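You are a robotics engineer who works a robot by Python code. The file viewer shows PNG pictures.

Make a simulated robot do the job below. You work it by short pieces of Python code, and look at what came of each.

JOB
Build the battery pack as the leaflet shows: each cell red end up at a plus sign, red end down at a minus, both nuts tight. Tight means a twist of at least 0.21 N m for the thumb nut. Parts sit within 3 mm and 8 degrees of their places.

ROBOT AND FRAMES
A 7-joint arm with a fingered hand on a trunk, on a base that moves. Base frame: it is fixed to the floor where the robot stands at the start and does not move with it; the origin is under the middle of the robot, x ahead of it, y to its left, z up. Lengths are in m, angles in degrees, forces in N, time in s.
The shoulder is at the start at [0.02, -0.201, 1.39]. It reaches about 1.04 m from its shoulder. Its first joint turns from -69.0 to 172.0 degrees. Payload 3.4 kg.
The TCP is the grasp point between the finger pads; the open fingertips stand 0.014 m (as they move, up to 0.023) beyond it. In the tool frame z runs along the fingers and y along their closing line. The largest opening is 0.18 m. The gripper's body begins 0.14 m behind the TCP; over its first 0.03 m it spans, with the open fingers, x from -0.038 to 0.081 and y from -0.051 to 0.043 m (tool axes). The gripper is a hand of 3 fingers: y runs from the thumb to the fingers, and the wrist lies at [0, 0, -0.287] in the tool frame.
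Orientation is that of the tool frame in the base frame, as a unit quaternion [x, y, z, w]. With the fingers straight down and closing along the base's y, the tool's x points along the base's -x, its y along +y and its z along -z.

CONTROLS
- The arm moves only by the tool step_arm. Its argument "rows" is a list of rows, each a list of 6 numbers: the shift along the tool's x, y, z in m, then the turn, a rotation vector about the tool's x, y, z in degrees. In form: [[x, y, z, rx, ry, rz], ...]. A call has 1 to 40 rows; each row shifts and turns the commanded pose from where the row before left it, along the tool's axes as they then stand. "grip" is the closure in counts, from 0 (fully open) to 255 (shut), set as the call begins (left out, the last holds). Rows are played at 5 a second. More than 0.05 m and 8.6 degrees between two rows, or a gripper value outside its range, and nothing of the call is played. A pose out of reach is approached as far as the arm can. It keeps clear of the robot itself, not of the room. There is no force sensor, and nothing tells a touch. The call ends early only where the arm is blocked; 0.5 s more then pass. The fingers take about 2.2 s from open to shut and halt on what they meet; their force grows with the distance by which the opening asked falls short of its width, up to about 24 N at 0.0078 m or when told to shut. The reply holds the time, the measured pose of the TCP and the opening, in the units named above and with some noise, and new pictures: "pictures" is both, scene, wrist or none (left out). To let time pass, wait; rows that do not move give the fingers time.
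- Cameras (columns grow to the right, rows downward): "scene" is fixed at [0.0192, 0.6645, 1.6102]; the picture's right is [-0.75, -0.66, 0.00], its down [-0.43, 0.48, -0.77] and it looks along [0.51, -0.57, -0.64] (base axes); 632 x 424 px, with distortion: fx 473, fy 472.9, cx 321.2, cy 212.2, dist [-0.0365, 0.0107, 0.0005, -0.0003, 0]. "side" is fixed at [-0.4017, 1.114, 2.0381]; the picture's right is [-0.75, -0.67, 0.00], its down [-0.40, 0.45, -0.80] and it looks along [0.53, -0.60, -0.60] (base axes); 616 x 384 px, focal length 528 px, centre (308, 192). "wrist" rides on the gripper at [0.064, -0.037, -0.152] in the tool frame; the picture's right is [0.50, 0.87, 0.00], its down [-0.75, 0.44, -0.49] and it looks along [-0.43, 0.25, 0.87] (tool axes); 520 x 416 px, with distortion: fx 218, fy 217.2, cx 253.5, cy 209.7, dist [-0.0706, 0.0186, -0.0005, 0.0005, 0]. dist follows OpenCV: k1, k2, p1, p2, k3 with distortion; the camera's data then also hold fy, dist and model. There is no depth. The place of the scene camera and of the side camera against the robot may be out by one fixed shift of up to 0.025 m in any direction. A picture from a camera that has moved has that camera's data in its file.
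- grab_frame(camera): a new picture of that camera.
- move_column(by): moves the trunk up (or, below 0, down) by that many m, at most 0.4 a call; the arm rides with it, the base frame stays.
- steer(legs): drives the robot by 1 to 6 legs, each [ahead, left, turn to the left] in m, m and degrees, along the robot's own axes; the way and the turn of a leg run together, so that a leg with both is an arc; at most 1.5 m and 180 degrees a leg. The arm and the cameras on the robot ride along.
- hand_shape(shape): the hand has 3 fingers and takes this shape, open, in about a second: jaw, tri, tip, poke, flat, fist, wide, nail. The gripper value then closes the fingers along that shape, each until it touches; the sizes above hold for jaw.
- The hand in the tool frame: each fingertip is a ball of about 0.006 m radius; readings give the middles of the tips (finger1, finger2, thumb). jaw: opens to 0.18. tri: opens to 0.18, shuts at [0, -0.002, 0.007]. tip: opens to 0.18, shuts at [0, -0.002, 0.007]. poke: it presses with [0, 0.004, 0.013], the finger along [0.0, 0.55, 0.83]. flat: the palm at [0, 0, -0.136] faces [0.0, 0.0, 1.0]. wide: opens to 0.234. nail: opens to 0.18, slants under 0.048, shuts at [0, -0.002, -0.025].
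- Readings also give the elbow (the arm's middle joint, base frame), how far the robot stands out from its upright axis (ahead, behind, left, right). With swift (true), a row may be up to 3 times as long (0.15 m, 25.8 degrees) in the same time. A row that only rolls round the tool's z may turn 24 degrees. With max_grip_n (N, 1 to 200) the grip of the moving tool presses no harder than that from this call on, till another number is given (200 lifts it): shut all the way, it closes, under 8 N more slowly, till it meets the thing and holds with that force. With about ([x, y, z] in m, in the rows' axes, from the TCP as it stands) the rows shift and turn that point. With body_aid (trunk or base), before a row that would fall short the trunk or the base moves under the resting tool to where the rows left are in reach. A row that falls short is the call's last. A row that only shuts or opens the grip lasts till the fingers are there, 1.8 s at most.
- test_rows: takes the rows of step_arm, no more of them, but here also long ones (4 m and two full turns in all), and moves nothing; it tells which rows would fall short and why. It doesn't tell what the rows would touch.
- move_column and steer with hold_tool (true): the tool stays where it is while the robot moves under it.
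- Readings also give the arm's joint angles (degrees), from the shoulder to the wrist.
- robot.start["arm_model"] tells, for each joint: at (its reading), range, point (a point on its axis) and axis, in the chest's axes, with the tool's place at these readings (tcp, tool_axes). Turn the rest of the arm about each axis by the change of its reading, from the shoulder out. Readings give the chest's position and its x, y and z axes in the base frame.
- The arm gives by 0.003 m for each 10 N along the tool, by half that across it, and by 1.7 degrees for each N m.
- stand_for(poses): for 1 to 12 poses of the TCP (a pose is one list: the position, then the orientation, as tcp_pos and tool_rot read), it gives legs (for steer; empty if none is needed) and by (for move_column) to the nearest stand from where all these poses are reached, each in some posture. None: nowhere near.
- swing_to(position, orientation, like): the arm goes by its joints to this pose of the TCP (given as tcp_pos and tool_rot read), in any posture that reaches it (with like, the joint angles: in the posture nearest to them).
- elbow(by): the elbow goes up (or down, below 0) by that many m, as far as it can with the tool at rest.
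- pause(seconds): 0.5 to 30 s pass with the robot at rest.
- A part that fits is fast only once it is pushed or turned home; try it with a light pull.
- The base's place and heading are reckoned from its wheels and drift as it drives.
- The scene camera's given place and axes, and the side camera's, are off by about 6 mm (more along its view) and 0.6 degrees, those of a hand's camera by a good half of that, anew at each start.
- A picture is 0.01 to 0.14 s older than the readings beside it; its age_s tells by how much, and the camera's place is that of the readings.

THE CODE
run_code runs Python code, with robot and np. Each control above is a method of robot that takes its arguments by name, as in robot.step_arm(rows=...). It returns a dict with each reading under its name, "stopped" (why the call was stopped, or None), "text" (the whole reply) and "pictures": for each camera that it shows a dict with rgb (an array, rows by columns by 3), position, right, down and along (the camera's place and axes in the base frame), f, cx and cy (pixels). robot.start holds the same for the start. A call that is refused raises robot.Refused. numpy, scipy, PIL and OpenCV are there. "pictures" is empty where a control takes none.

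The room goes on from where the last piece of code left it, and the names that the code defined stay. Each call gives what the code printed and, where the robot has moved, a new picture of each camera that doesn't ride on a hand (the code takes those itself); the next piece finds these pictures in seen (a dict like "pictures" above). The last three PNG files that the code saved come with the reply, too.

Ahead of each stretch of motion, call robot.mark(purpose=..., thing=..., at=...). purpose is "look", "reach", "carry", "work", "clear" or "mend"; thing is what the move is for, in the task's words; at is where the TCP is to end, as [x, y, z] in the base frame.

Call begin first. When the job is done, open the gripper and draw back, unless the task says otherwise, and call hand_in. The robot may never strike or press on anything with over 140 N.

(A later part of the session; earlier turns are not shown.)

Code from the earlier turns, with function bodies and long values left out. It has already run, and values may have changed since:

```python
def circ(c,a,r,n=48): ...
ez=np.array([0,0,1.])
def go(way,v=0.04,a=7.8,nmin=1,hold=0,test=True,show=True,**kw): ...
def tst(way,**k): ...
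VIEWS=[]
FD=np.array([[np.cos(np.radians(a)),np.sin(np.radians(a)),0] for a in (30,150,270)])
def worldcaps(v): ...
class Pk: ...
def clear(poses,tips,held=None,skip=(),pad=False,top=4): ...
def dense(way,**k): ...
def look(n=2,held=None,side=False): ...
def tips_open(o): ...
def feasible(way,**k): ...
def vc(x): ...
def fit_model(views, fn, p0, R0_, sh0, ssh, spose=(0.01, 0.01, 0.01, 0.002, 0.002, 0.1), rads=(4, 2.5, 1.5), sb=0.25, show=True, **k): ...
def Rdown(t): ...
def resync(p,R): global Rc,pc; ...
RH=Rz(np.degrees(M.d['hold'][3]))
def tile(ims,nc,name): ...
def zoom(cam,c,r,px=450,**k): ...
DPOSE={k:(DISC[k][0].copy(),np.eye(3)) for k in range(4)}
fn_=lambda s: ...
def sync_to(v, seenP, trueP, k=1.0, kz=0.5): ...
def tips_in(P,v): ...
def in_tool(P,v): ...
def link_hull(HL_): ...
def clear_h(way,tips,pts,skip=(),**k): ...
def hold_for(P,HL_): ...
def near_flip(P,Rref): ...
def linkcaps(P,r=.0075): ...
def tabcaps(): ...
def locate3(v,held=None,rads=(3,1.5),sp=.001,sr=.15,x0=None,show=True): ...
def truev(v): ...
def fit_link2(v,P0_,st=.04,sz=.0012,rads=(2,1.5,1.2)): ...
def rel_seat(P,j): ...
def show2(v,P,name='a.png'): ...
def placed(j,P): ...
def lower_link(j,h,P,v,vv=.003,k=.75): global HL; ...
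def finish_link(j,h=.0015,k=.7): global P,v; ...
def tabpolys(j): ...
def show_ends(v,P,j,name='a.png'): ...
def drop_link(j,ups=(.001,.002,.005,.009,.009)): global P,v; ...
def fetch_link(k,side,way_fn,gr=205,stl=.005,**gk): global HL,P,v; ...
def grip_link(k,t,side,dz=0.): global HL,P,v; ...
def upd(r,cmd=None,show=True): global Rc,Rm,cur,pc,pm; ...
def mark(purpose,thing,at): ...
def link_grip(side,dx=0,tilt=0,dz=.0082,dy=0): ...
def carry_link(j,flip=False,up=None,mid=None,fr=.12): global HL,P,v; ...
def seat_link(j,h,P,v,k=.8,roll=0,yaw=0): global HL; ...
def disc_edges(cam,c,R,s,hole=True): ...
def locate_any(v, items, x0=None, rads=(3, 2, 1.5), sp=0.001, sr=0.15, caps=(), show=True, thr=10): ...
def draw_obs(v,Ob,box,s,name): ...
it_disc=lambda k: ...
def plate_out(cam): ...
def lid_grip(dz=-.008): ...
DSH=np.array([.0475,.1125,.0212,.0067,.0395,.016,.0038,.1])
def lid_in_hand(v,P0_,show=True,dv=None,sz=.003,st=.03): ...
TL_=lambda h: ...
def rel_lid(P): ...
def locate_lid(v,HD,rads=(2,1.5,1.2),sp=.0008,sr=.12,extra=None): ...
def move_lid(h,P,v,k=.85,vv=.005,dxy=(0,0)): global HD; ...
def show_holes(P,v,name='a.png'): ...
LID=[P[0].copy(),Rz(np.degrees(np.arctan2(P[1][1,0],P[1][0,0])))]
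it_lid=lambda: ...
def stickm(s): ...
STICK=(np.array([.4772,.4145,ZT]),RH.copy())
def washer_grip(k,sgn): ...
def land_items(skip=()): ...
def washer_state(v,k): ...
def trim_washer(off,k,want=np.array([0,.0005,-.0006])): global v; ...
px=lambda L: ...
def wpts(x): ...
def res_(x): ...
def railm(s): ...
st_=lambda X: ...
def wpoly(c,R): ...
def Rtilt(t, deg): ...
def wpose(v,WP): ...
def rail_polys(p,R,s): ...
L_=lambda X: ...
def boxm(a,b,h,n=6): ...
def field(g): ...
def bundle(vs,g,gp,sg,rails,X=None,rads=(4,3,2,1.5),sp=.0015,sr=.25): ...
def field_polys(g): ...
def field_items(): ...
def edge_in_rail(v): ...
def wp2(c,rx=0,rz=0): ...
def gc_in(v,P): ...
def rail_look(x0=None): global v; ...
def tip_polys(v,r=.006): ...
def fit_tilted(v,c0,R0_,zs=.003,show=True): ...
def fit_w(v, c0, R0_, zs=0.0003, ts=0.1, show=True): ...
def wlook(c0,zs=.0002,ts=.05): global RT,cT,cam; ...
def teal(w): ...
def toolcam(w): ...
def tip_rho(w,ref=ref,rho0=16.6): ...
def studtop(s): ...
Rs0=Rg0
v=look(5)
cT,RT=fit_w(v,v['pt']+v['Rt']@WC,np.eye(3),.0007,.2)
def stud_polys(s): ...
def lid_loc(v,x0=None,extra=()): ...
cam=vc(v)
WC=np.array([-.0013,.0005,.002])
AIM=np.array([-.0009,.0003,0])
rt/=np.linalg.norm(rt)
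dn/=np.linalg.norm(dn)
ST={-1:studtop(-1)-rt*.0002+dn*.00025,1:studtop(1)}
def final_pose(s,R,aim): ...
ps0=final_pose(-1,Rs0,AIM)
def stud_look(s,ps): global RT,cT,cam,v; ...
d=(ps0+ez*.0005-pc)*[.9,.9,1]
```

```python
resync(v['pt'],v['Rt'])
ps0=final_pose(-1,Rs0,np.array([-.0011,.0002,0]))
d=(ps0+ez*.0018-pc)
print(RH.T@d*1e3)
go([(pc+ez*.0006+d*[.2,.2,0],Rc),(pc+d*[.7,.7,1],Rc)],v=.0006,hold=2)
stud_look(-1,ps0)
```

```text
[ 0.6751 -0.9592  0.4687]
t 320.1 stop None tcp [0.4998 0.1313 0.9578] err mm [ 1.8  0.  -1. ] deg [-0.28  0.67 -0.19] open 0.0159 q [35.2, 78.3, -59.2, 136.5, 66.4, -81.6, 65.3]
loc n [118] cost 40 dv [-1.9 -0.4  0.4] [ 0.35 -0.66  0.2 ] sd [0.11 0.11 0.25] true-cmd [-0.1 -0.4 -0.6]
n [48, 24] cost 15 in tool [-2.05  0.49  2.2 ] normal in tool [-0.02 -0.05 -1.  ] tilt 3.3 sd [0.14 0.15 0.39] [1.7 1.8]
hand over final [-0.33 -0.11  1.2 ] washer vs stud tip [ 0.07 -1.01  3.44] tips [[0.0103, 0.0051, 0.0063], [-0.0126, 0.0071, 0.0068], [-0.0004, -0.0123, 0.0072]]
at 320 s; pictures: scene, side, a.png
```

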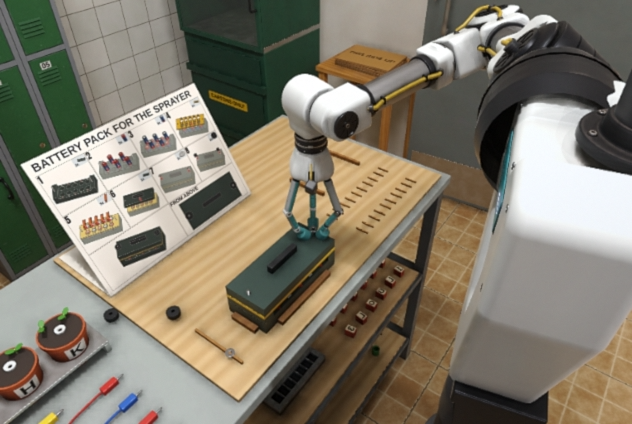

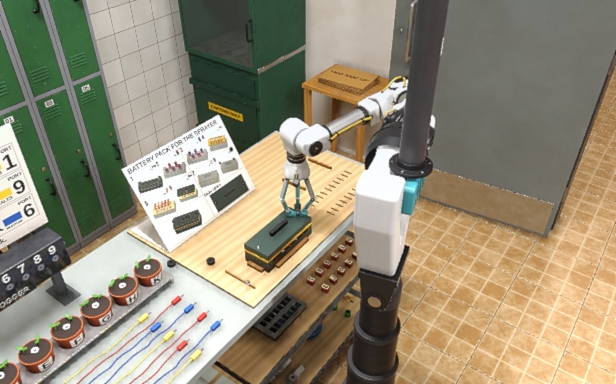

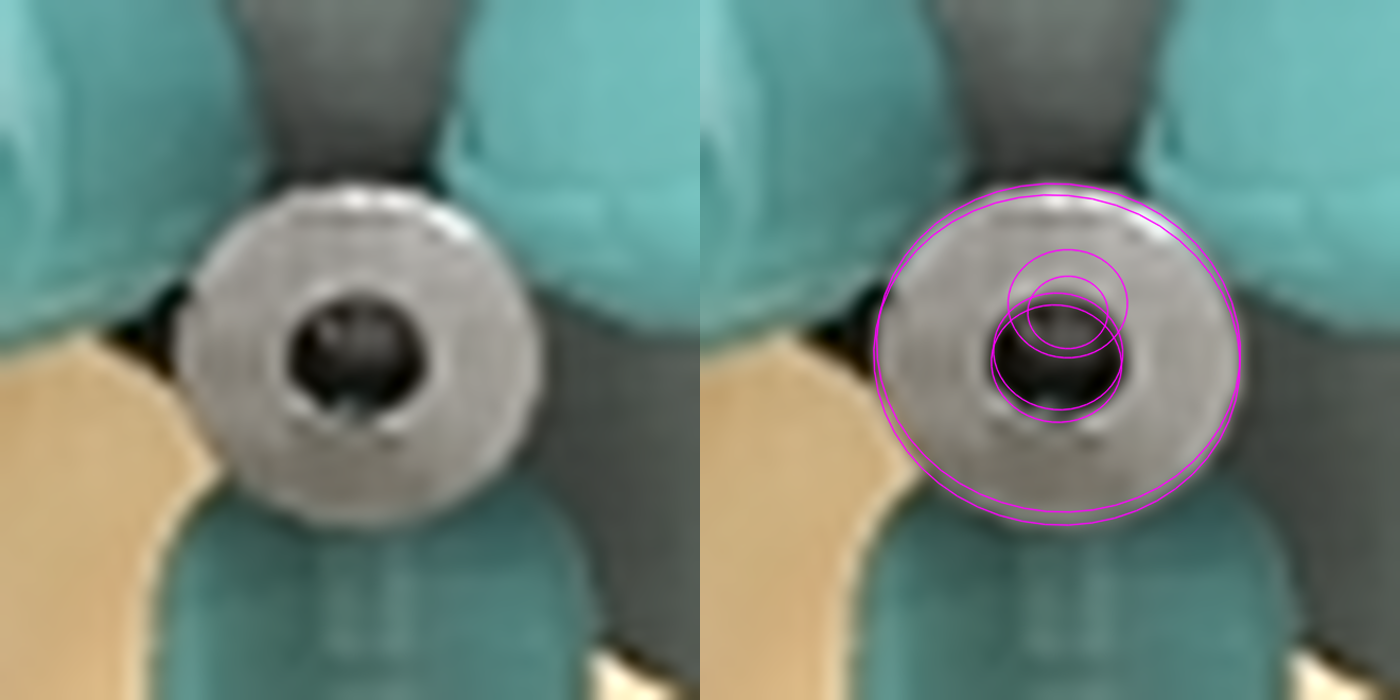

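```python
import time
def sim_drop(balls0,dirs,rho_end,delay,rate,stud,mu_f,mu_s,c0,T=.32,dt=6e-5,tipr=.002,ball=.0061):
    # frame: z up, lid at z=0; balls0 (N,3,3); stud (N,3) tip centre
    N=len(stud); m=.0026; I=np.array([m*(.009**2+.0032**2)/4]*2+[m*(.009**2+.0032**2)/2],np.float32)
    f4=lambda a:np.asarray(a,np.float32)
    p=f4(c0).copy(); Rw=np.tile(np.eye(3,dtype=np.float32),(N,1,1)); vel=np.zeros((N,3),np.float32); om=np.zeros((N,3),np.float32)
    th=np.arange(14)*2*np.pi/14; U=np.c_[np.cos(th),np.sin(th),0*th]
    Pw=f4(np.r_[U*.0032-[0,0,.00075],U*.0032+[0,0,.00075],U[::2]*.009-[0,0,.00075]]); Ps=f4(np.r_[U*tipr,U*.0029-[0,0,.001]])
    def ann(q):
        r=np.hypot(q[...,0],q[...,1])+1e-9; u=np.abs(r-.0061)-.0029; w=np.abs(q[...,2])-.00075; su=np.sign(r-.0061); sw=np.sign(q[...,2])
        a=np.maximum(u,0); b=np.maximum(w,0); out=np.hypot(a,b); ins=out==0; d=np.where(ins,np.maximum(u,w),out)
        nr=np.where(ins,u>w,a/(out+1e-12))*su; nz=np.where(ins,u<=w,b/(out+1e-12))*sw
        return d,np.stack([nr*q[...,0]/r,nr*q[...,1]/r,nz],-1)
    balls0=f4(balls0); stud=f4(stud); dirs=f4(dirs); t=-.06; ch=(.0029-tipr)/.001; cn=1/np.hypot(1,ch)
    while t<T:
        tr=np.clip((t-delay)*rate[:,None],0,rho_end); B=balls0+f4(tr)[...,None]*dirs; VB=f4(((tr>0)&(tr<rho_end))*rate[:,None])[...,None]*dirs
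        F=np.zeros((N,3),np.float32); Mo=np.zeros((N,3),np.float32)
        def add(i,X,n,d,vo,mu,k,c):
            r=X-p[i]; vr=vel[i]+np.cross(om[i],r)-vo; vn=(vr*n).sum(1); fn=np.maximum(-d*k-c*vn,0); vt=vr-vn[:,None]*n; s=np.linalg.norm(vt,axis=1)+1e-9
            f=fn[:,None]*n-(np.minimum(c*1.5,mu[i]*fn/s))[:,None]*vt; np.add.at(F,i,f); np.add.at(Mo,i,np.cross(r,f))
        d,n=ann((B-p[:,None])@Rw); i,j=np.nonzero(d<ball); nw=np.einsum('nij,nj->ni',Rw[i],n[i,j]); add(i,B[i,j]-nw*ball,-nw,d[i,j]-ball,VB[i,j],mu_f,1500,3)
        X=p[:,None]+Pw@Rw.transpose(0,2,1); q=X-stud[:,None]; r=np.hypot(q[...,0],q[...,1])+1e-9
        D3=np.stack([q[...,2],r-.0029,(r-tipr+q[...,2]*ch)*cn],-1); d=D3.max(-1); i,j=np.nonzero(d<0)
        if len(i):
            k=D3[i,j].argmax(-1); nr=np.array([0,1,cn])[k]; nz=np.array([1,0,ch*cn])[k]; add(i,X[i,j],f4(np.c_[q[i,j,:2]/r[i,j,None]*nr[:,None],nz]),d[i,j],0,mu_s,600,1)
        i,j=np.nonzero(X[...,2]<0)
        if len(i): add(i,X[i,j],f4(np.tile([0,0,1.],(len(i),1))),X[i,j,2],0,mu_s,600,.6)
        Y=stud[:,None]+Ps; d,n=ann((Y-p[:,None])@Rw); i,j=np.nonzero(d<0)
        if len(i): add(i,Y[i,j],-np.einsum('nij,nj->ni',Rw[i],n[i,j]),d[i,j],0,mu_s,600,1)
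        vel+=dt*(F/m-[0,0,9.81]); ob=np.einsum('nji,nj->ni',Rw,om); ob+=dt*(np.einsum('nji,nj->ni',Rw,Mo)-np.cross(ob,I*ob))/I; om=np.einsum('nij,nj->ni',Rw,ob); p+=dt*vel
        Rw=Rw+dt*np.cross(om[:,None],Rw.transpose(0,2,1)).transpose(0,2,1)
        if int(t/dt)%50==0: u_,_,vt_=np.linalg.svd(Rw); Rw=u_@vt_
        t+=dt
    return p,Rw
def trial(aims,n,rho0,hgt,rho_f,latched,seed=0,rate=.042,T=.3):
    g=np.random.default_rng(seed); A_=np.repeat(np.array(aims,float),n,0); N=len(A_)
    fd=np.array([[.866,.5,0],[-.866,.5,0],[0,-1,0]]); r0=np.array(rho0)+g.normal(0,.25,(N,3))
    B=fd[None]*r0[...,None]*1e-3+[0,-.0003,0]; B[...,2]=.0061+hgt*1e-3+g.normal(0,.0003,(N,3))
    a=2*(B[:,1:,:2]-B[:,:1,:2]); b=(B[:,1:,:2]**2).sum(2)-(B[:,:1,:2]**2).sum(2); c=np.linalg.solve(a,b[...,None])[...,0]; rr=np.linalg.norm(B[:,0,:2]-c,axis=1)
    c0=np.c_[c+g.normal(0,.0002,(N,2)),B[...,2].mean(1)+np.sqrt(.0061**2-(rr-.009)**2)+.001]
    lat=g.random(N)<latched; delay=np.abs(g.normal(0,.008,(N,3)))+lat[:,None]*(r0-r0.min(1,keepdims=True))*1e-3/rate
    stud=np.c_[A_*1e-3+g.normal(0,.00025,(N,2)),np.full(N,.0087)]
    p,Rw=sim_drop(B,np.tile(fd,(N,1,1)),(rho_f+g.normal(0,.4,(N,3))-r0)*1e-3,delay,np.full(N,rate),stud,g.uniform(.7,1.5,N),g.uniform(.3,1,N),c0,T=T)
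    off=np.hypot(*(p-stud)[:,:2].T); tilt=np.degrees(np.arccos(np.clip(Rw[:,2,2],-1,1)))
    on=(off<.001)&(p[:,2]<.0083); hang=~on&(p[:,2]>.0075)&(tilt<30)
    return on.reshape(-1,n),hang.reshape(-1,n),lat.reshape(-1,n),c.mean(0)
t0=time.time()
ax2=np.array([-.866,.5]); aims=[np.array([0,-.3])+ax2*s for s in (0,.5,1,1.5,2,2.5)]
on,hang,lat,cc=trial(aims,40,(11.9,14.7,12.4),.8,16.3,.6)
print(time.time()-t0,cc*1e3); print(on.mean(1),hang.mean(1)); print((on&lat).sum(1)/lat.sum(1),(on&~lat).sum(1)/(~lat).sum(1))
```

```text
30.315088987350464 [-1.6009  0.2554]
[0.15  0.55  0.9   0.75  0.65  0.475] [0.25  0.025 0.025 0.    0.    0.   ]
[0.1429 0.48   0.9032 0.7037 0.6538 0.2381] [0.1667 0.6667 0.8889 0.8462 0.6429 0.7368]
at 320 s; pictures: none, as the robot has not moved
```

```python
t0=time.time()
aims=[np.array([0,-.3])+ax2*s for s in (.9,1.3,1.7,2.1)]
for hgt,rf,rate in ((1.,16.3,.042),(0.,16.3,.042),(1.,15.6,.042),(1.,18,.042)):
    on,hang,lat,cc=trial(aims,50,(11.4,15.,12.1),hgt,rf,.6,rate=rate,T=.27)
    print(hgt,rf,rate,np.round(cc*1e3,2),on.mean(1),hang.mean(1),round(time.time()-t0))
```

```text
1.0 16.3 0.042 [-2.04  0.37] [0.34 0.66 0.72 0.6 ] [0.1  0.04 0.   0.  ] 24
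0.0 16.3 0.042 [-2.04  0.37] [0.4  0.74 0.88 0.82] [0.08 0.04 0.   0.  ] 45
1.0 15.6 0.042 [-2.04  0.37] [0.32 0.66 0.72 0.56] [0.12 0.04 0.   0.  ] 66
1.0 18 0.042 [-2.04  0.37] [0.3  0.62 0.72 0.64] [0.02 0.   0.   0.  ] 87
at 320 s; pictures: none, as the robot has not moved
```

```python
def trial2(aims,n,rho0,hgt,rho_f,mode,seed=0,rate=.042,T=.25,dz=(0,0,0)):
    g=np.random.default_rng(seed); A_=np.repeat(np.array(aims,float),n,0); N=len(A_)
    fd=np.array([[.866,.5,0],[-.866,.5,0],[0,-1,0]]); r0=np.array(rho0)+g.normal(0,.25,(N,3))
    B=fd[None]*r0[...,None]*1e-3+[0,-.0003,0]; B[...,2]=.0061+hgt*1e-3+g.normal(0,.0002,(N,3))+np.array(dz)*1e-3
    a=2*(B[:,1:,:2]-B[:,:1,:2]); b=(B[:,1:,:2]**2).sum(2)-(B[:,:1,:2]**2).sum(2); c=np.linalg.solve(a,b[...,None])[...,0]; rr=np.linalg.norm(B[:,0,:2]-c,axis=1)
    c0=np.c_[c+g.normal(0,.0001,(N,2)),B[...,2].mean(1)+np.sqrt(.0061**2-(rr-.009)**2)+.001]
    ex_=(r0.max(1,keepdims=True)-r0)*1e-3/rate; delay=np.abs(g.normal(0,.004,(N,3)))
    if mode=='lat': delay+=ex_.max(1,keepdims=True)-ex_
    stud=np.c_[(c+A_*1e-3)+g.normal(0,.00025,(N,2)),np.full(N,.0087)]
    p,Rw=sim_drop(B,np.tile(fd,(N,1,1)),(rho_f+g.normal(0,.4,(N,3))-r0)*1e-3,delay,np.full(N,rate),stud,g.uniform(.7,1.5,N),g.uniform(.3,1,N),c0,T=T)
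    off=np.hypot(*(p-stud)[:,:2].T); tilt=np.degrees(np.arccos(np.clip(Rw[:,2,2],-1,1)))
    on=(off<.001)&(p[:,2]<.0083); trial2.last=(p-stud,tilt,on)
    return on.reshape(-1,n).mean(1)
t0=time.time()
aims=[-ax2*s for s in (-.4,0,.4,.8,1.2)]   # stud relative to the washer, towards the ring's middle
for rho0,hgt,mode,rate in (((11.4,15,12.1),.3,'lat',.042),((11.4,15,12.1),.3,'eq',.042),((11.4,15,12.1),.3,'lat',.1),((13.4,13.4,13.4),.3,'eq',.042)):
    print(rho0,hgt,mode,rate,trial2(aims,40,rho0,hgt,16.5,mode,rate=rate),round(time.time()-t0))
    d_,tl,on=trial2.last; k=np.nonzero(~on[80:120])[0][:5]+80; print(np.round(np.c_[d_[k,:2]@ax2*1e3,d_[k,:2]@[.5,.866]*1e3,d_[k,2]*1e3,tl[k]],1).tolist())
```

```text
(11.4, 15, 12.1) 0.3 lat 0.042 [0.375 0.625 0.7   0.6   0.45 ] 22
[[-0.5, 1.2, -1.6, 48.5], [-0.6, 1.0, -1.6, 45.9], [-0.6, 1.0, -1.6, 45.9], [-0.8, 1.5, -1.7, 53.3], [-0.4, 1.3, -1.6, 49.9]]
(11.4, 15, 12.1) 0.3 eq 0.042 [0.975 1.    1.    0.925 0.475] 43
[]
(11.4, 15, 12.1) 0.3 lat 0.1 [0.75  0.975 1.    0.95  0.625] 67
[]
(13.4, 13.4, 13.4) 0.3 eq 0.042 [1.    1.    1.    0.95  0.425] 93
[]
at 320 s; pictures: none, as the robot has not moved
```

```python
resync(v['pt'],v['Rt'])
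go([(pc+RH@np.array([0,.00065,-.0008]),Rc)],v=.002,hold=5)
stud_look(-1,ps0)
```

```text
t 321.4 stop None tcp [0.4999 0.1318 0.9576] err mm [2.1 0.3 0.2] deg [-0.35  0.66 -0.2 ] open 0.0158 q [35.2, 78.1, -59.2, 136.5, 66.3, -81.8, 65.4]
loc n [118] cost 39 dv [-2.  -0.4  0.3] [ 0.29 -0.67  0.18] sd [0.11 0.11 0.25] true-cmd [ 0.1 -0.2  0.5]
n [48, 24] cost 14 in tool [-2.23  0.66  2.16] normal in tool [ 0.03 -0.04 -1.  ] tilt 3.2 sd [0.14 0.15 0.39] [1.9 2. ]
hand over final [-0.21  0.37  0.91] washer vs stud tip [ 0.38 -0.69  3.19] tips [[0.0097, 0.0049, 0.0065], [-0.0111, 0.0071, 0.0059], [-0.0004, -0.0123, 0.0072]]
at 321 s; pictures: scene, side, a.png
```

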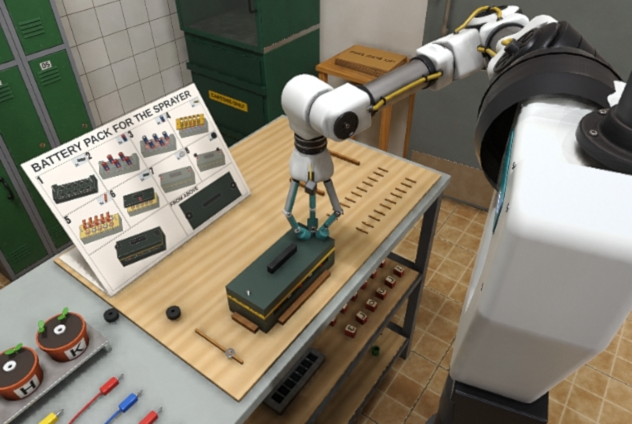

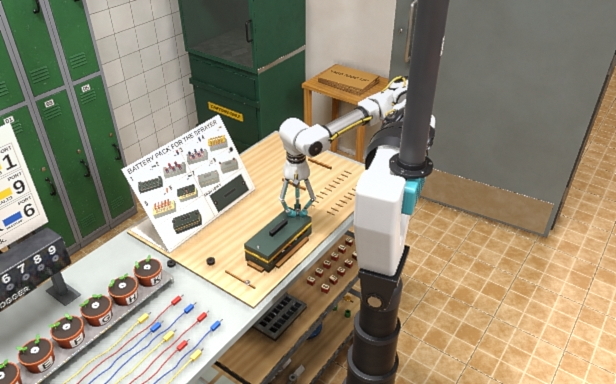

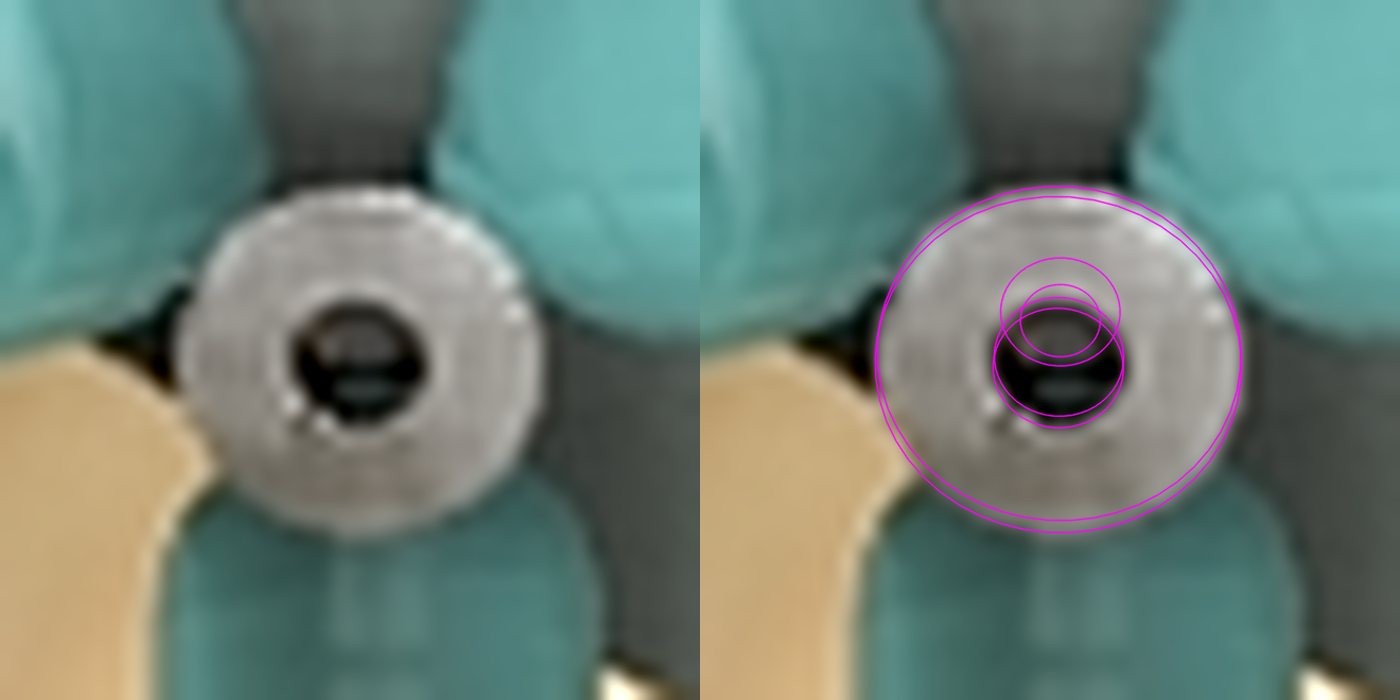

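```python
def trial3(aims,n,rho0,hgt,rho_f,dl,seed=0,rate=.042,T=.28):
    g=np.random.default_rng(seed); A_=np.repeat(np.array(aims,float),n,0); N=len(A_)
    fd=np.array([[.866,.5,0],[-.866,.5,0],[0,-1,0]]); r0=np.array(rho0)+g.normal(0,.25,(N,3))
    B=fd[None]*r0[...,None]*1e-3+[0,-.0003,0]; B[...,2]=.0061+hgt*1e-3+np.abs(g.normal(0,.0002,(N,3)))
    a=2*(B[:,1:,:2]-B[:,:1,:2]); b=(B[:,1:,:2]**2).sum(2)-(B[:,:1,:2]**2).sum(2); c=np.linalg.solve(a,b[...,None])[...,0]; rr=np.linalg.norm(B[:,0,:2]-c,axis=1)
    c0=np.c_[c+g.normal(0,.0001,(N,2)),B[...,2].mean(1)+np.sqrt(.0061**2-(rr-.009)**2)+.001]
    delay=np.abs(g.normal(0,.004,(N,3)))+g.random((N,3))*np.array(dl)
    stud=np.c_[(c+A_*1e-3)+g.normal(0,.00025,(N,2)),np.full(N,.0087)]
    p,Rw=sim_drop(B,np.tile(fd,(N,1,1)),(rho_f+g.normal(0,.4,(N,3))-r0)*1e-3,delay,np.full(N,rate),stud,g.uniform(.7,1.5,N),g.uniform(.3,1,N),c0,T=T)
    off=np.hypot(*(p-stud)[:,:2].T); return ((off<.001)&(p[:,2]<.0083)).reshape(-1,n).mean(1)
t0=time.time()
aims=[-ax2*s for s in (0,.4,.8)]+[-ax2*.5+np.array([.5,.866])*s for s in (-.5,.5)]
for hgt,dl in ((0,(0,0,0)),(0,(.02,.02,0)),(0,(.06,.06,0)),(.5,(0,0,0))):
    print(hgt,dl,trial3(aims,40,(11,14.,12.1),hgt,17,dl),round(time.time()-t0))
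```

```text
0 (0, 0, 0) [1.    1.    0.775 0.9   0.9  ] 26
0 (0.02, 0.02, 0) [1.   1.   0.75 0.85 0.75] 49
0 (0.06, 0.06, 0) [0.925 0.9   0.6   0.85  0.5  ] 70
0.5 (0, 0, 0) [1.    1.    0.775 0.875 0.9  ] 94
at 321 s; pictures: none, as the robot has not moved
```

```python
resync(v['pt'],v['Rt'])
mark('carry','washer',pc)
r=upd(robot.step_arm(rows=[[0]*6],grip=223,max_grip_n=10),(pc,Rc))
x0=VIEWS[-1]['dv']*.5; v=look(5); lid_loc(v,x0); cam=vc(v)
cs=np.r_[ST[-1][:2],LID[0][2]+.00075]
sp=[circ(ST[-1],ez,.002),circ(ST[-1]-ez*.001,ez,.003)]
tile([zoom(cam,cs,.022,700,gamma=.8),zoom(cam,cs,.022,700,polys=wpoly(cs,np.eye(3))+sp,gamma=.8)],2,'a.png')
print(v['tips'])
```

```text
t 322.5 stop None tcp [0.4998 0.1328 0.9595] err mm [1.9 1.4 1.6] deg [-0.46  0.66 -0.18] open 0.0231 q [35.3, 78.1, -59.2, 136.5, 66.3, -81.9, 65.4]
loc n [119] cost 34 dv [-1.5 -0.8 -0.6] [ 0.43 -0.42  0.2 ] sd [0.11 0.1  0.24] true-cmd [0.4 0.6 0.9]
[[ 0.0148  0.0096  0.0071]
 [-0.0144  0.0078  0.0069]
 [-0.0005 -0.0173  0.0061]]
at 323 s; pictures: scene, side, a.png
```

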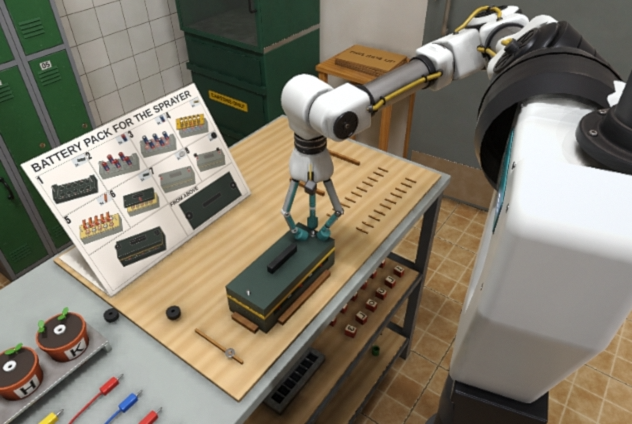

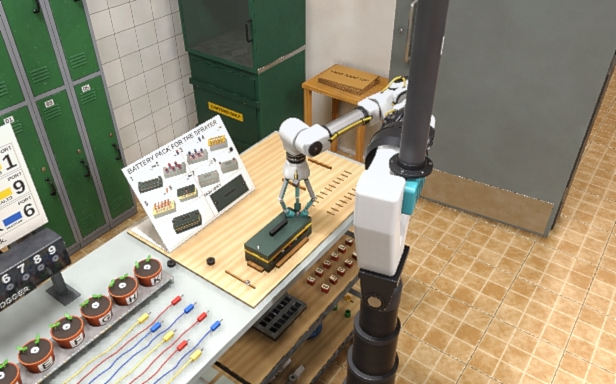

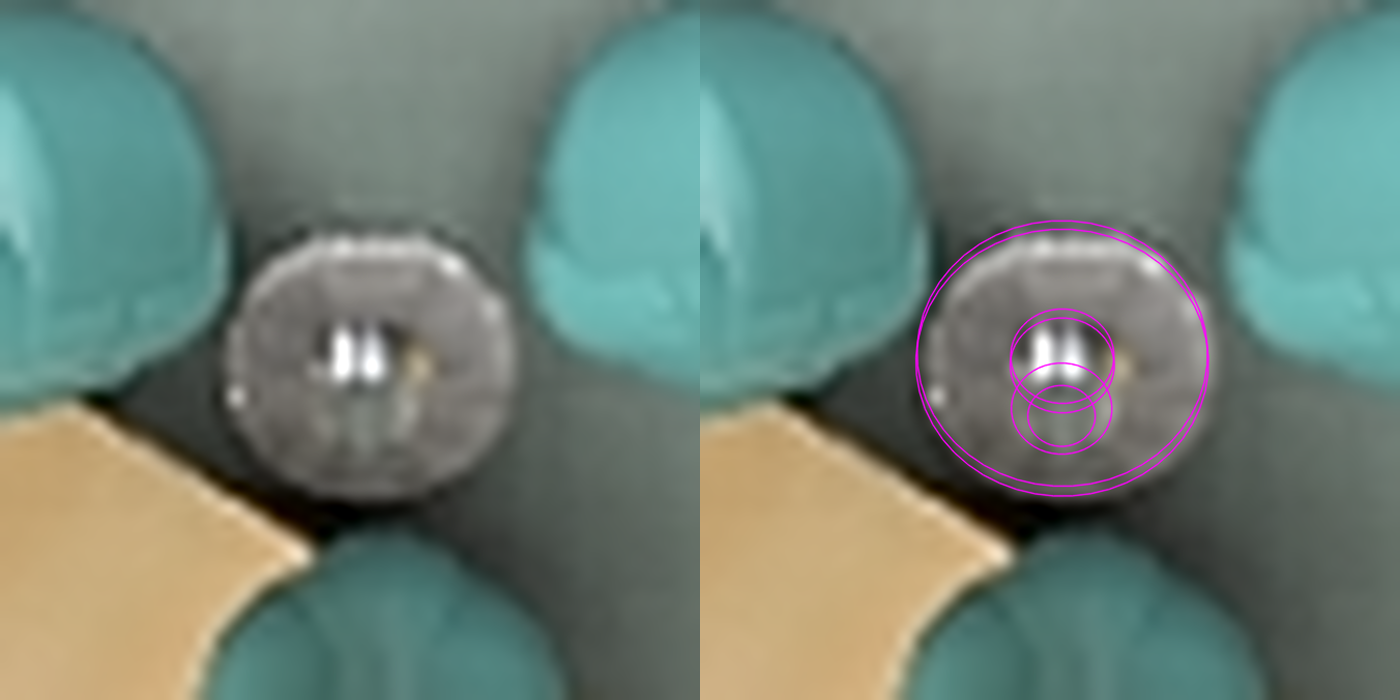

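```python
WON={-1:cs.copy()}
GC=np.array([0,-.0004,.0078])      # ball middles, corrected by the touches on board and lid
sx=STICK[1][:,0]; SH_=.0072
SEND=(STICK[0]-sx*.06+ez*SH_,STICK[1])
def inS(X): return np.round((np.array(X)-SEND[0])@SEND[1]*1e3,2)
print(inS(DPOSE[1][0]))
Rpush=Rtilt(-sx,-17.5)
def push_pose(xw,y=0,gap=0,rho_=.0155,zf=.0011):
    # fingers' line just behind a washer whose middle is xw from the stick's end
    along=np.sqrt(.0153**2-(rho_*.866)**2)
    fl=SEND[0]+SEND[1]@[xw+along+gap,y,zf]
    return fl-Rpush@(GC+[0,rho_/2,0])
pp0=push_pose(.030,gap=.0028)
tp=np.array([FD[i]*.0155+GC for i in range(3)])
print(inS(pp0+tp@Rpush.T))
resync(v['pt'],v['Rt'])
way=[(pc+ez*.014,Rc,.008),(pc+ez*.032+(pp0-pc)*[.2,.2,0],Rc),(np.r_[(pp0-(pp0-pc)*.2)[:2],pc[2]+.025],Rtilt(-sx,-10)),(pp0+ez*.025,Rpush,.02)]
tst(way,v=.035); print(clear(dense(way,v=.035)[3:],tips_open(.02)))
for xw in (.033,.02,.007): print(clear([(push_pose(xw),Rpush)],tips_open(.0184),top=6))
Rg1=Rdown(-sx); print(clear([(SEND[0]+sx*.007+ez*.0005-Rg1@GC,Rg1)],tips_open(.024),top=6))
print(feasible([(pp0+ez*.1,Rpush),(pp0,Rpush),(SEND[0]+sx*.007+ez*.0005-Rg1@GC,Rg1)]))
```

```text
[29.86 -0.1   1.69]
[[ 40.14  13.42   1.1 ]
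 [ 40.14 -13.42   1.1 ]
 [ 17.97  -0.     8.09]]
13 every row is in reach
[('stud-1', np.float64(7.7), 0), ('lid', np.float64(8.9), 0), ('link14', np.float64(16.7), 0), ('stud1', np.float64(19.1), 20)]
[('washer1', np.float64(1.1), 0), ('stick', np.float64(2.5), 0), ('board', np.float64(2.7), 0), ('lid', np.float64(14.6), 0), ('table', np.float64(14.7), 0), ('holder', np.float64(20.8), 0)]
[('washer1', np.float64(-1.7), 0), ('stick', np.float64(2.5), 0), ('board', np.float64(2.7), 0), ('lid', np.float64(14.6), 0), ('table', np.float64(14.7), 0), ('holder', np.float64(20.8), 0)]
[('board', np.float64(2.7), 0), ('washer1', np.float64(4.8), 0), ('stick', np.float64(5.1), 0), ('lid', np.float64(14.7), 0), ('table', np.float64(14.7), 0), ('holder', np.float64(20.8), 0)]
[('board', np.float64(2.3), 0), ('stick', np.float64(4.8), 0), ('washer1', np.float64(5.4), 0), ('table', np.float64(14.3), 0), ('lid', np.float64(16.5), 0), ('holder', np.float64(21.3), 0)]
(True, 'every row is in reach')
at 323 s; pictures: scene, side
```

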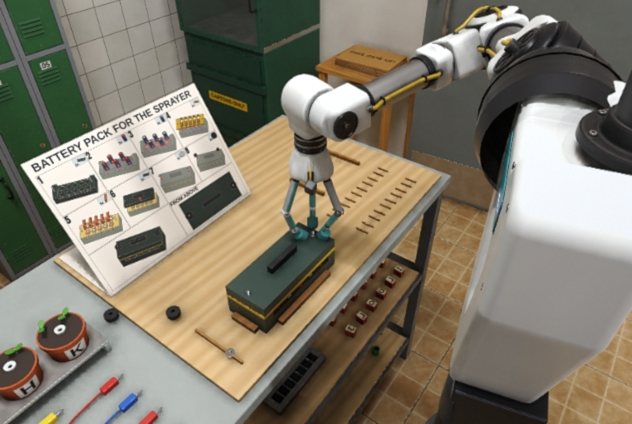

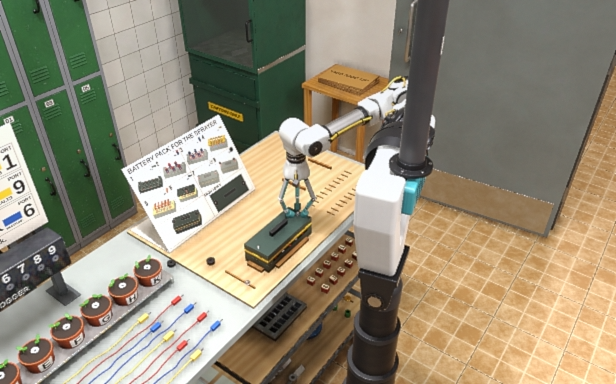

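```python
mark('clear','washer',pc+ez*.016)
go([(pc+ez*.016,Rc)],v=.009)
mark('reach','washer',pp0)
way=[(pc+ez*.018+(pp0-pc)*[.2,.2,0],Rc),(np.r_[(pp0-(pp0-pc)*.17)[:2],pc[2]+.006],Rtilt(-sx,-11)),(pp0+ez*.02,Rpush,.02)]
print(clear(dense(way,v=.035),tips_open(.02)))
go(way,v=.035,grip=229,max_grip_n=1,hold=1)
def stick_look(x0=None,c0=None,zs=.0002,ts=.03):
    global v,cam,cT,RT
    v=look(5); locate_any(v,land_items(skip=[1]),x0=x0,thr=8,sp=.0015,sr=.25,rads=(3,2,1.5,1.3),caps=[(c0,c0+ez*1e-4,.0095)]); cam=vc(v)
    cT,RT=fit_w(v,c0,np.eye(3),zs,ts)
    T_=v['pt']+(v['tips']+[0,0,.0008])@v['Rt'].T
    print('washer',inS(cT),np.round(SEND[1].T@RT[:,2],2),'grip centre',inS(v['pt']+v['Rt']@GC),'tips',inS(T_).tolist())
    tile([zoom(cam,cT,.028,700,gamma=.8),zoom(cam,cT,.028,700,polys=wpoly(cT,RT)+tip_polys(v)+rail_polys(*STICK,[.06,.0023,.0072]),gamma=.8)],2,'a.png')
stick_look(None,DPOSE[1][0]-ez*.00085)
draw_obs(v,locate_any.Ob,(0,0,520,416),2,'b.png')
```

```text
t 323.6 stop None tcp [0.4996 0.1289 0.9724] err mm [ 1.3 -3.1 -2.5] deg [-0.36  0.51 -0.2 ] open 0.0244 q [36.3, 78.9, -58.1, 137.6, 68.3, -83.0, 65.5]
[('stud-1', np.float64(13.4), 0), ('washer1', np.float64(15.7), 35), ('lid', np.float64(16.1), 13), ('stud1', np.float64(18.0), 18)]
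t 326.6 stop None tcp [0.4556 0.4122 0.9058] err mm [ 2.8 -0.  -4.6] deg [-0.39  0.23 -0.21] open 0.0197 q [52.3, 32.3, -73.6, 109.1, 76.2, -96.5, 87.1]
loc n [93, 38] cost 27 dv [-0.4 -0.3  0.2] [0.09 0.07 0.08] sd [0.2  0.17 0.2 ] true-cmd [ 2.4 -0.3 -4.4]
n [45, 24] cost 27 in tool [ 0.03 -0.02 26.87] normal in tool [-0.04 -0.32 -0.95] tilt 2.2 sd [0.07 0.1  0.2 ] [1.4 1.5]
washer [29.57 -0.64  0.79] [-0.01 -0.04  1.  ] grip centre [35.04 -0.59 19.06] tips [[42.68, 12.38, 16.55], [42.7, -14.83, 15.92], [21.2, -1.14, 23.73]]
at 327 s; pictures: scene, side, a.png, b.png
```

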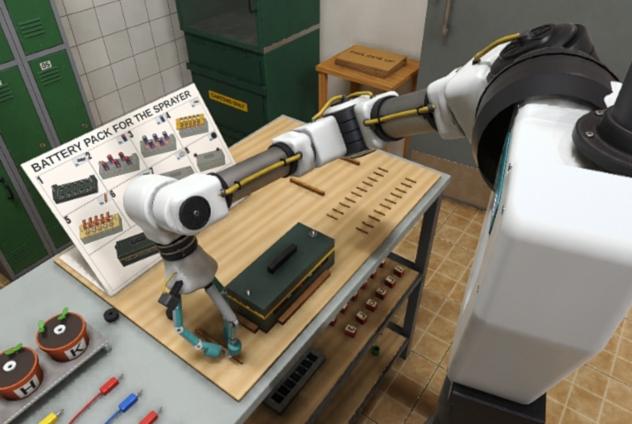

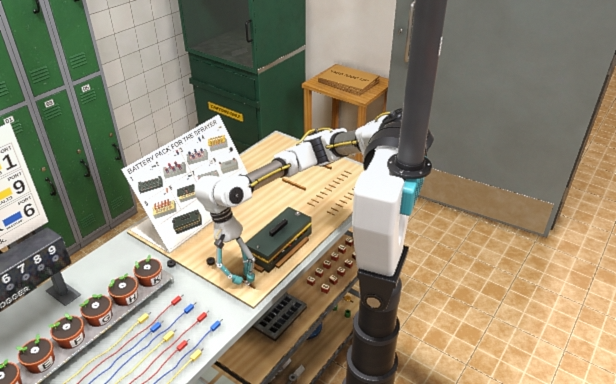

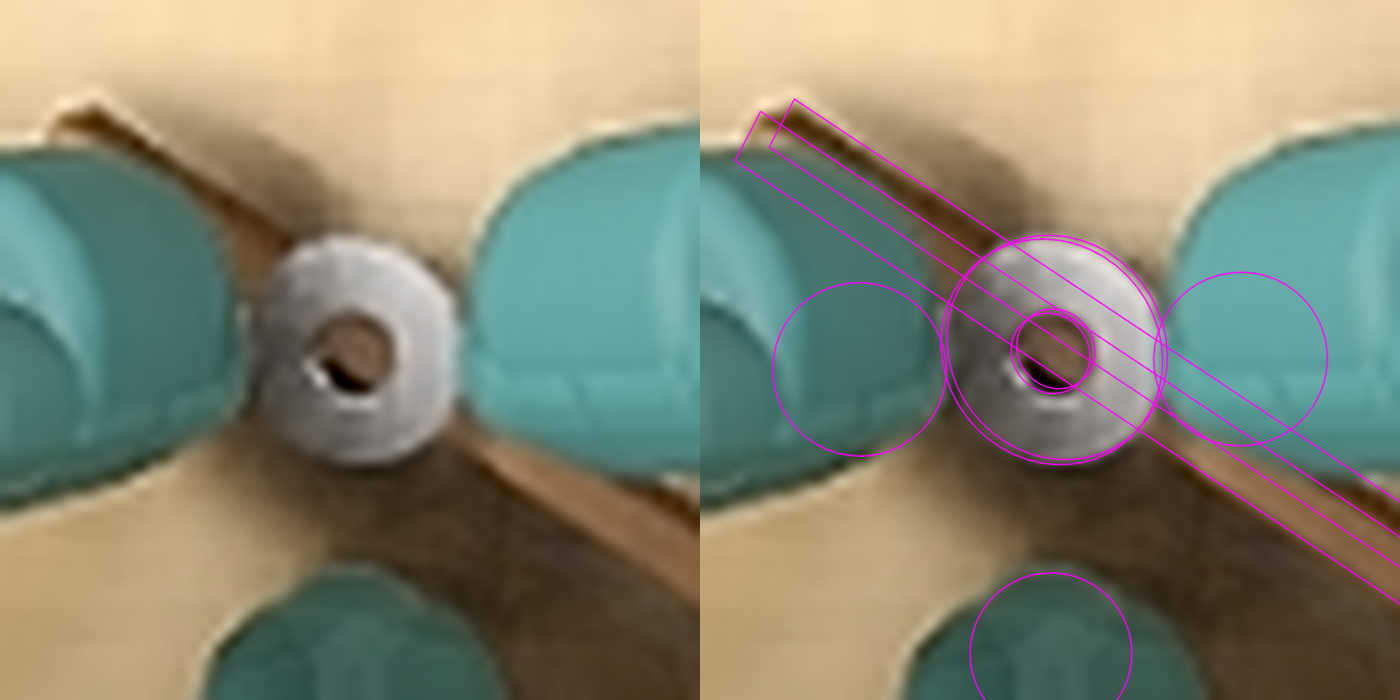

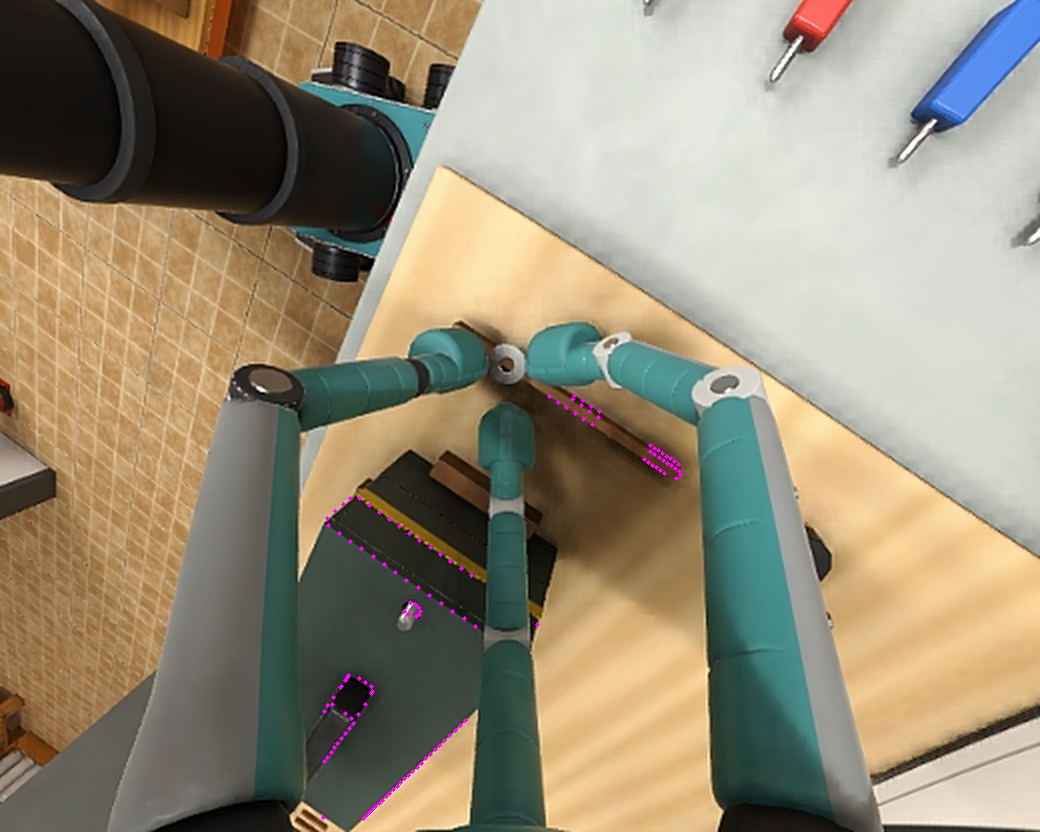

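```python
def thin_caps(v):
    return [(a,b,r*.72) for a,b,r in worldcaps(truev(v))]
def stick_fit(v,cw0):
    cam=vc(v); caps=thin_caps(v)+[(cw0,cw0+ez*1e-4,.0085)]
    p,R,s=fit_model([(cam,caps)],lambda s:boxm(*s,40),STICK[0],STICK[1],np.array([.06,.0023,.0072]),np.array([.0003,.0001,.0001]),spose=(.002,.002,1e-5,1e-4,1e-4,.004),rads=(1.5,1.2),thr=8,grow=0,show=False)
    e=p-R[:,0]*.06+ez*SH_; print('stick end',inS(e),'mid',inS(p+ez*SH_),np.round(s*1e3,2),'n',int(fit_model.OB[0][1].sum()))
    return p,R
pS,RS2=stick_fit(v,cT)
tile([zoom(cam,SEND[0]+sx*.012,.02,700,gamma=.8),zoom(cam,SEND[0]+sx*.012,.02,700,polys=rail_polys(pS,RS2,[.06,.0023,.0072]),gamma=.8),zoom(cam,SEND[0]+sx*.07,.04,700,gamma=.6),zoom(cam,SEND[0]+sx*.07,.04,700,polys=rail_polys(pS,RS2,[.06,.0023,.0072]),gamma=.6)],2,'a.png')
```

```text
stick end [-0.37 -0.38  0.  ] mid [59.63 -0.14 -0.  ] [59.99  2.31  7.14] n 77
at 327 s; pictures: a.png
```

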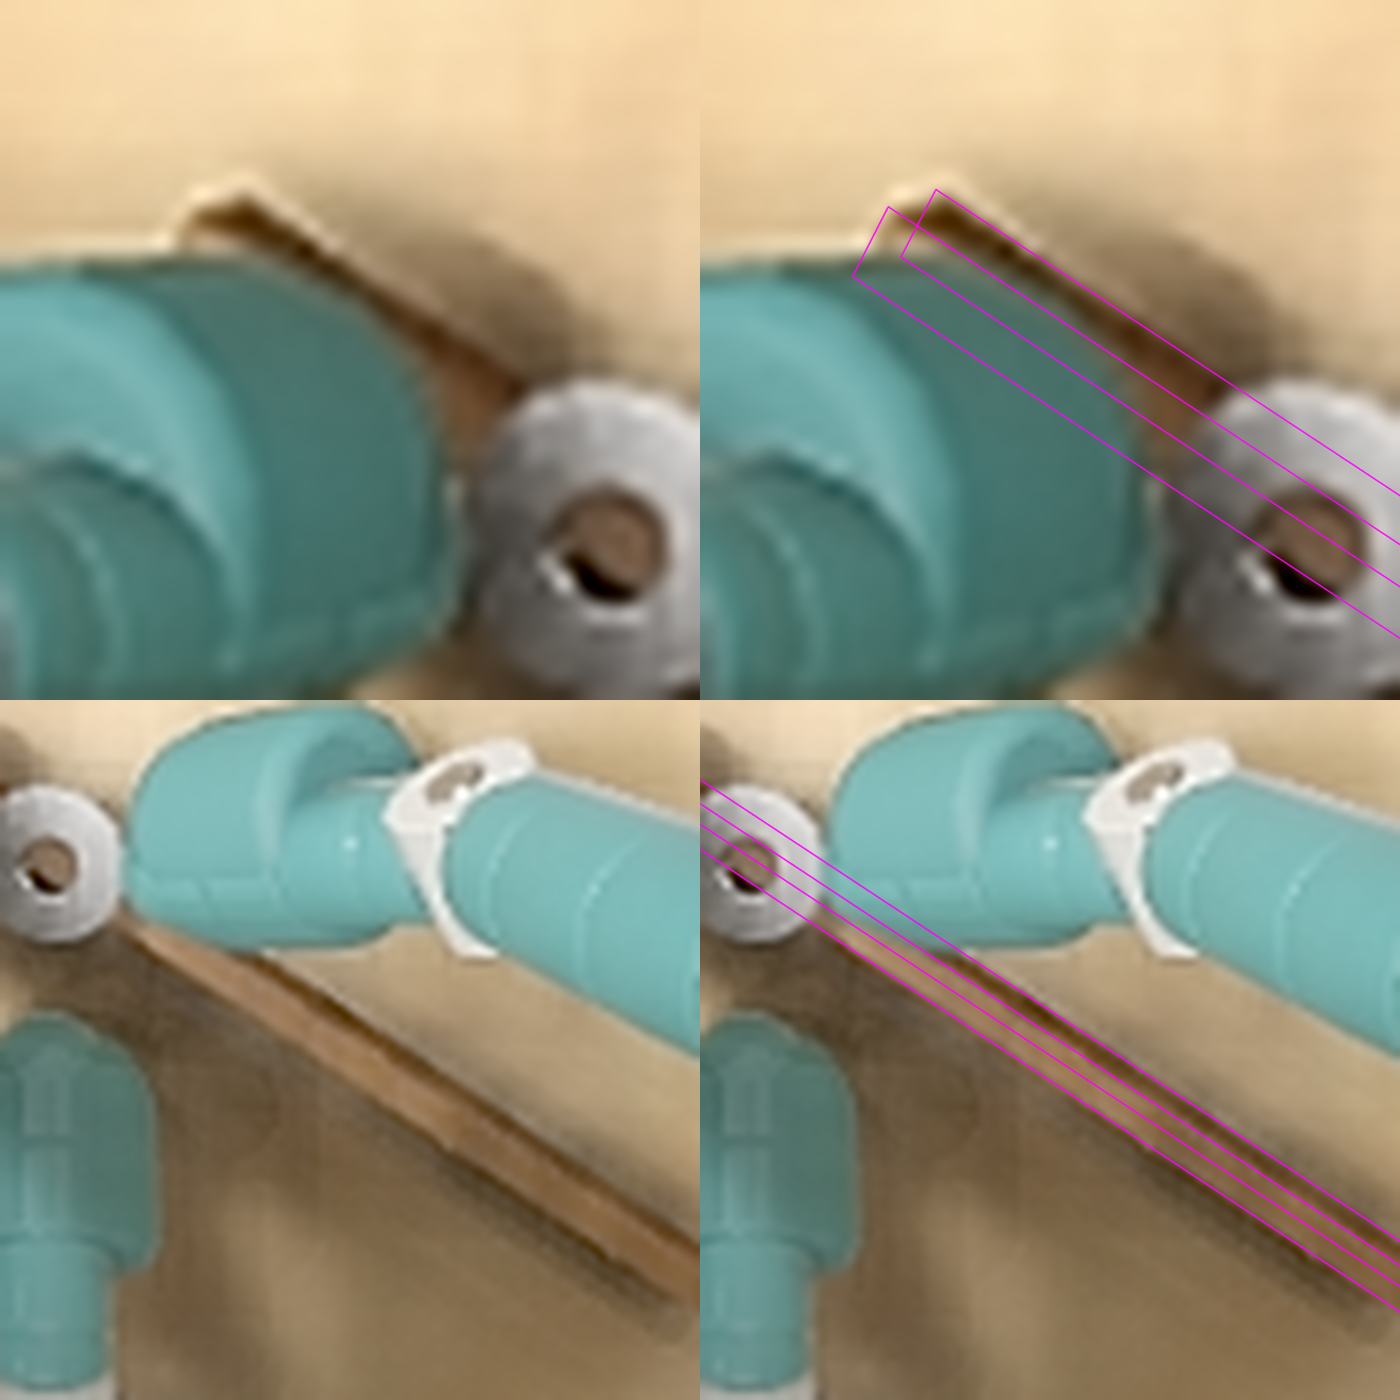

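```python
print(np.round(tip_rho(v),2))
resync(v['pt'],v['Rt'])
pp0=push_pose(.0296,y=0.,gap=.003,zf=.0018)
go([(pp0,Rpush)],v=.006,hold=1)
stick_look(VIEWS[-1]['dv']*.5,cT); stick_fit(v,cT); print(np.round(tip_rho(v),2))
```

```text
[[16.05  0.06  0.01]
 [15.13  0.32  0.  ]
 [14.   -0.25  0.  ]]
t 327.6 stop None tcp [0.4534 0.4116 0.8927] err mm [ 0.8 -0.6  1.6] deg [ 0.01 -0.16 -0.35] open 0.0197 q [51.1, 32.3, -74.3, 108.6, 74.5, -95.0, 86.5]
loc n [69, 7, 45] cost 19 dv [ 0.1  0.  -0.8] [-0.11  0.3   0.03] sd [0.17 0.16 0.18] true-cmd [ 0.9 -0.6  0.8]
n [43, 24] cost 25 in tool [ 0.2  -2.49 12.88] normal in tool [-0.04 -0.32 -0.95] tilt 2.3 sd [0.06 0.1  0.2 ] [1.3 1.5]
washer [29.82 -0.45  0.73] [-0.02 -0.03  1.  ] grip centre [33.35 -0.66  4.94] tips [[41.05, 12.29, 2.5], [40.97, -14.91, 1.78], [19.5, -1.18, 9.56]]
stick end [-0.23 -0.5   0.  ] mid [59.77 -0.21 -0.  ] [59.99  2.31  7.16] n 79
[[15.88 -0.18  0.  ]
 [14.73  0.36  0.  ]
 [13.73 -0.07  0.  ]]
at 328 s; pictures: scene, side, a.png
```

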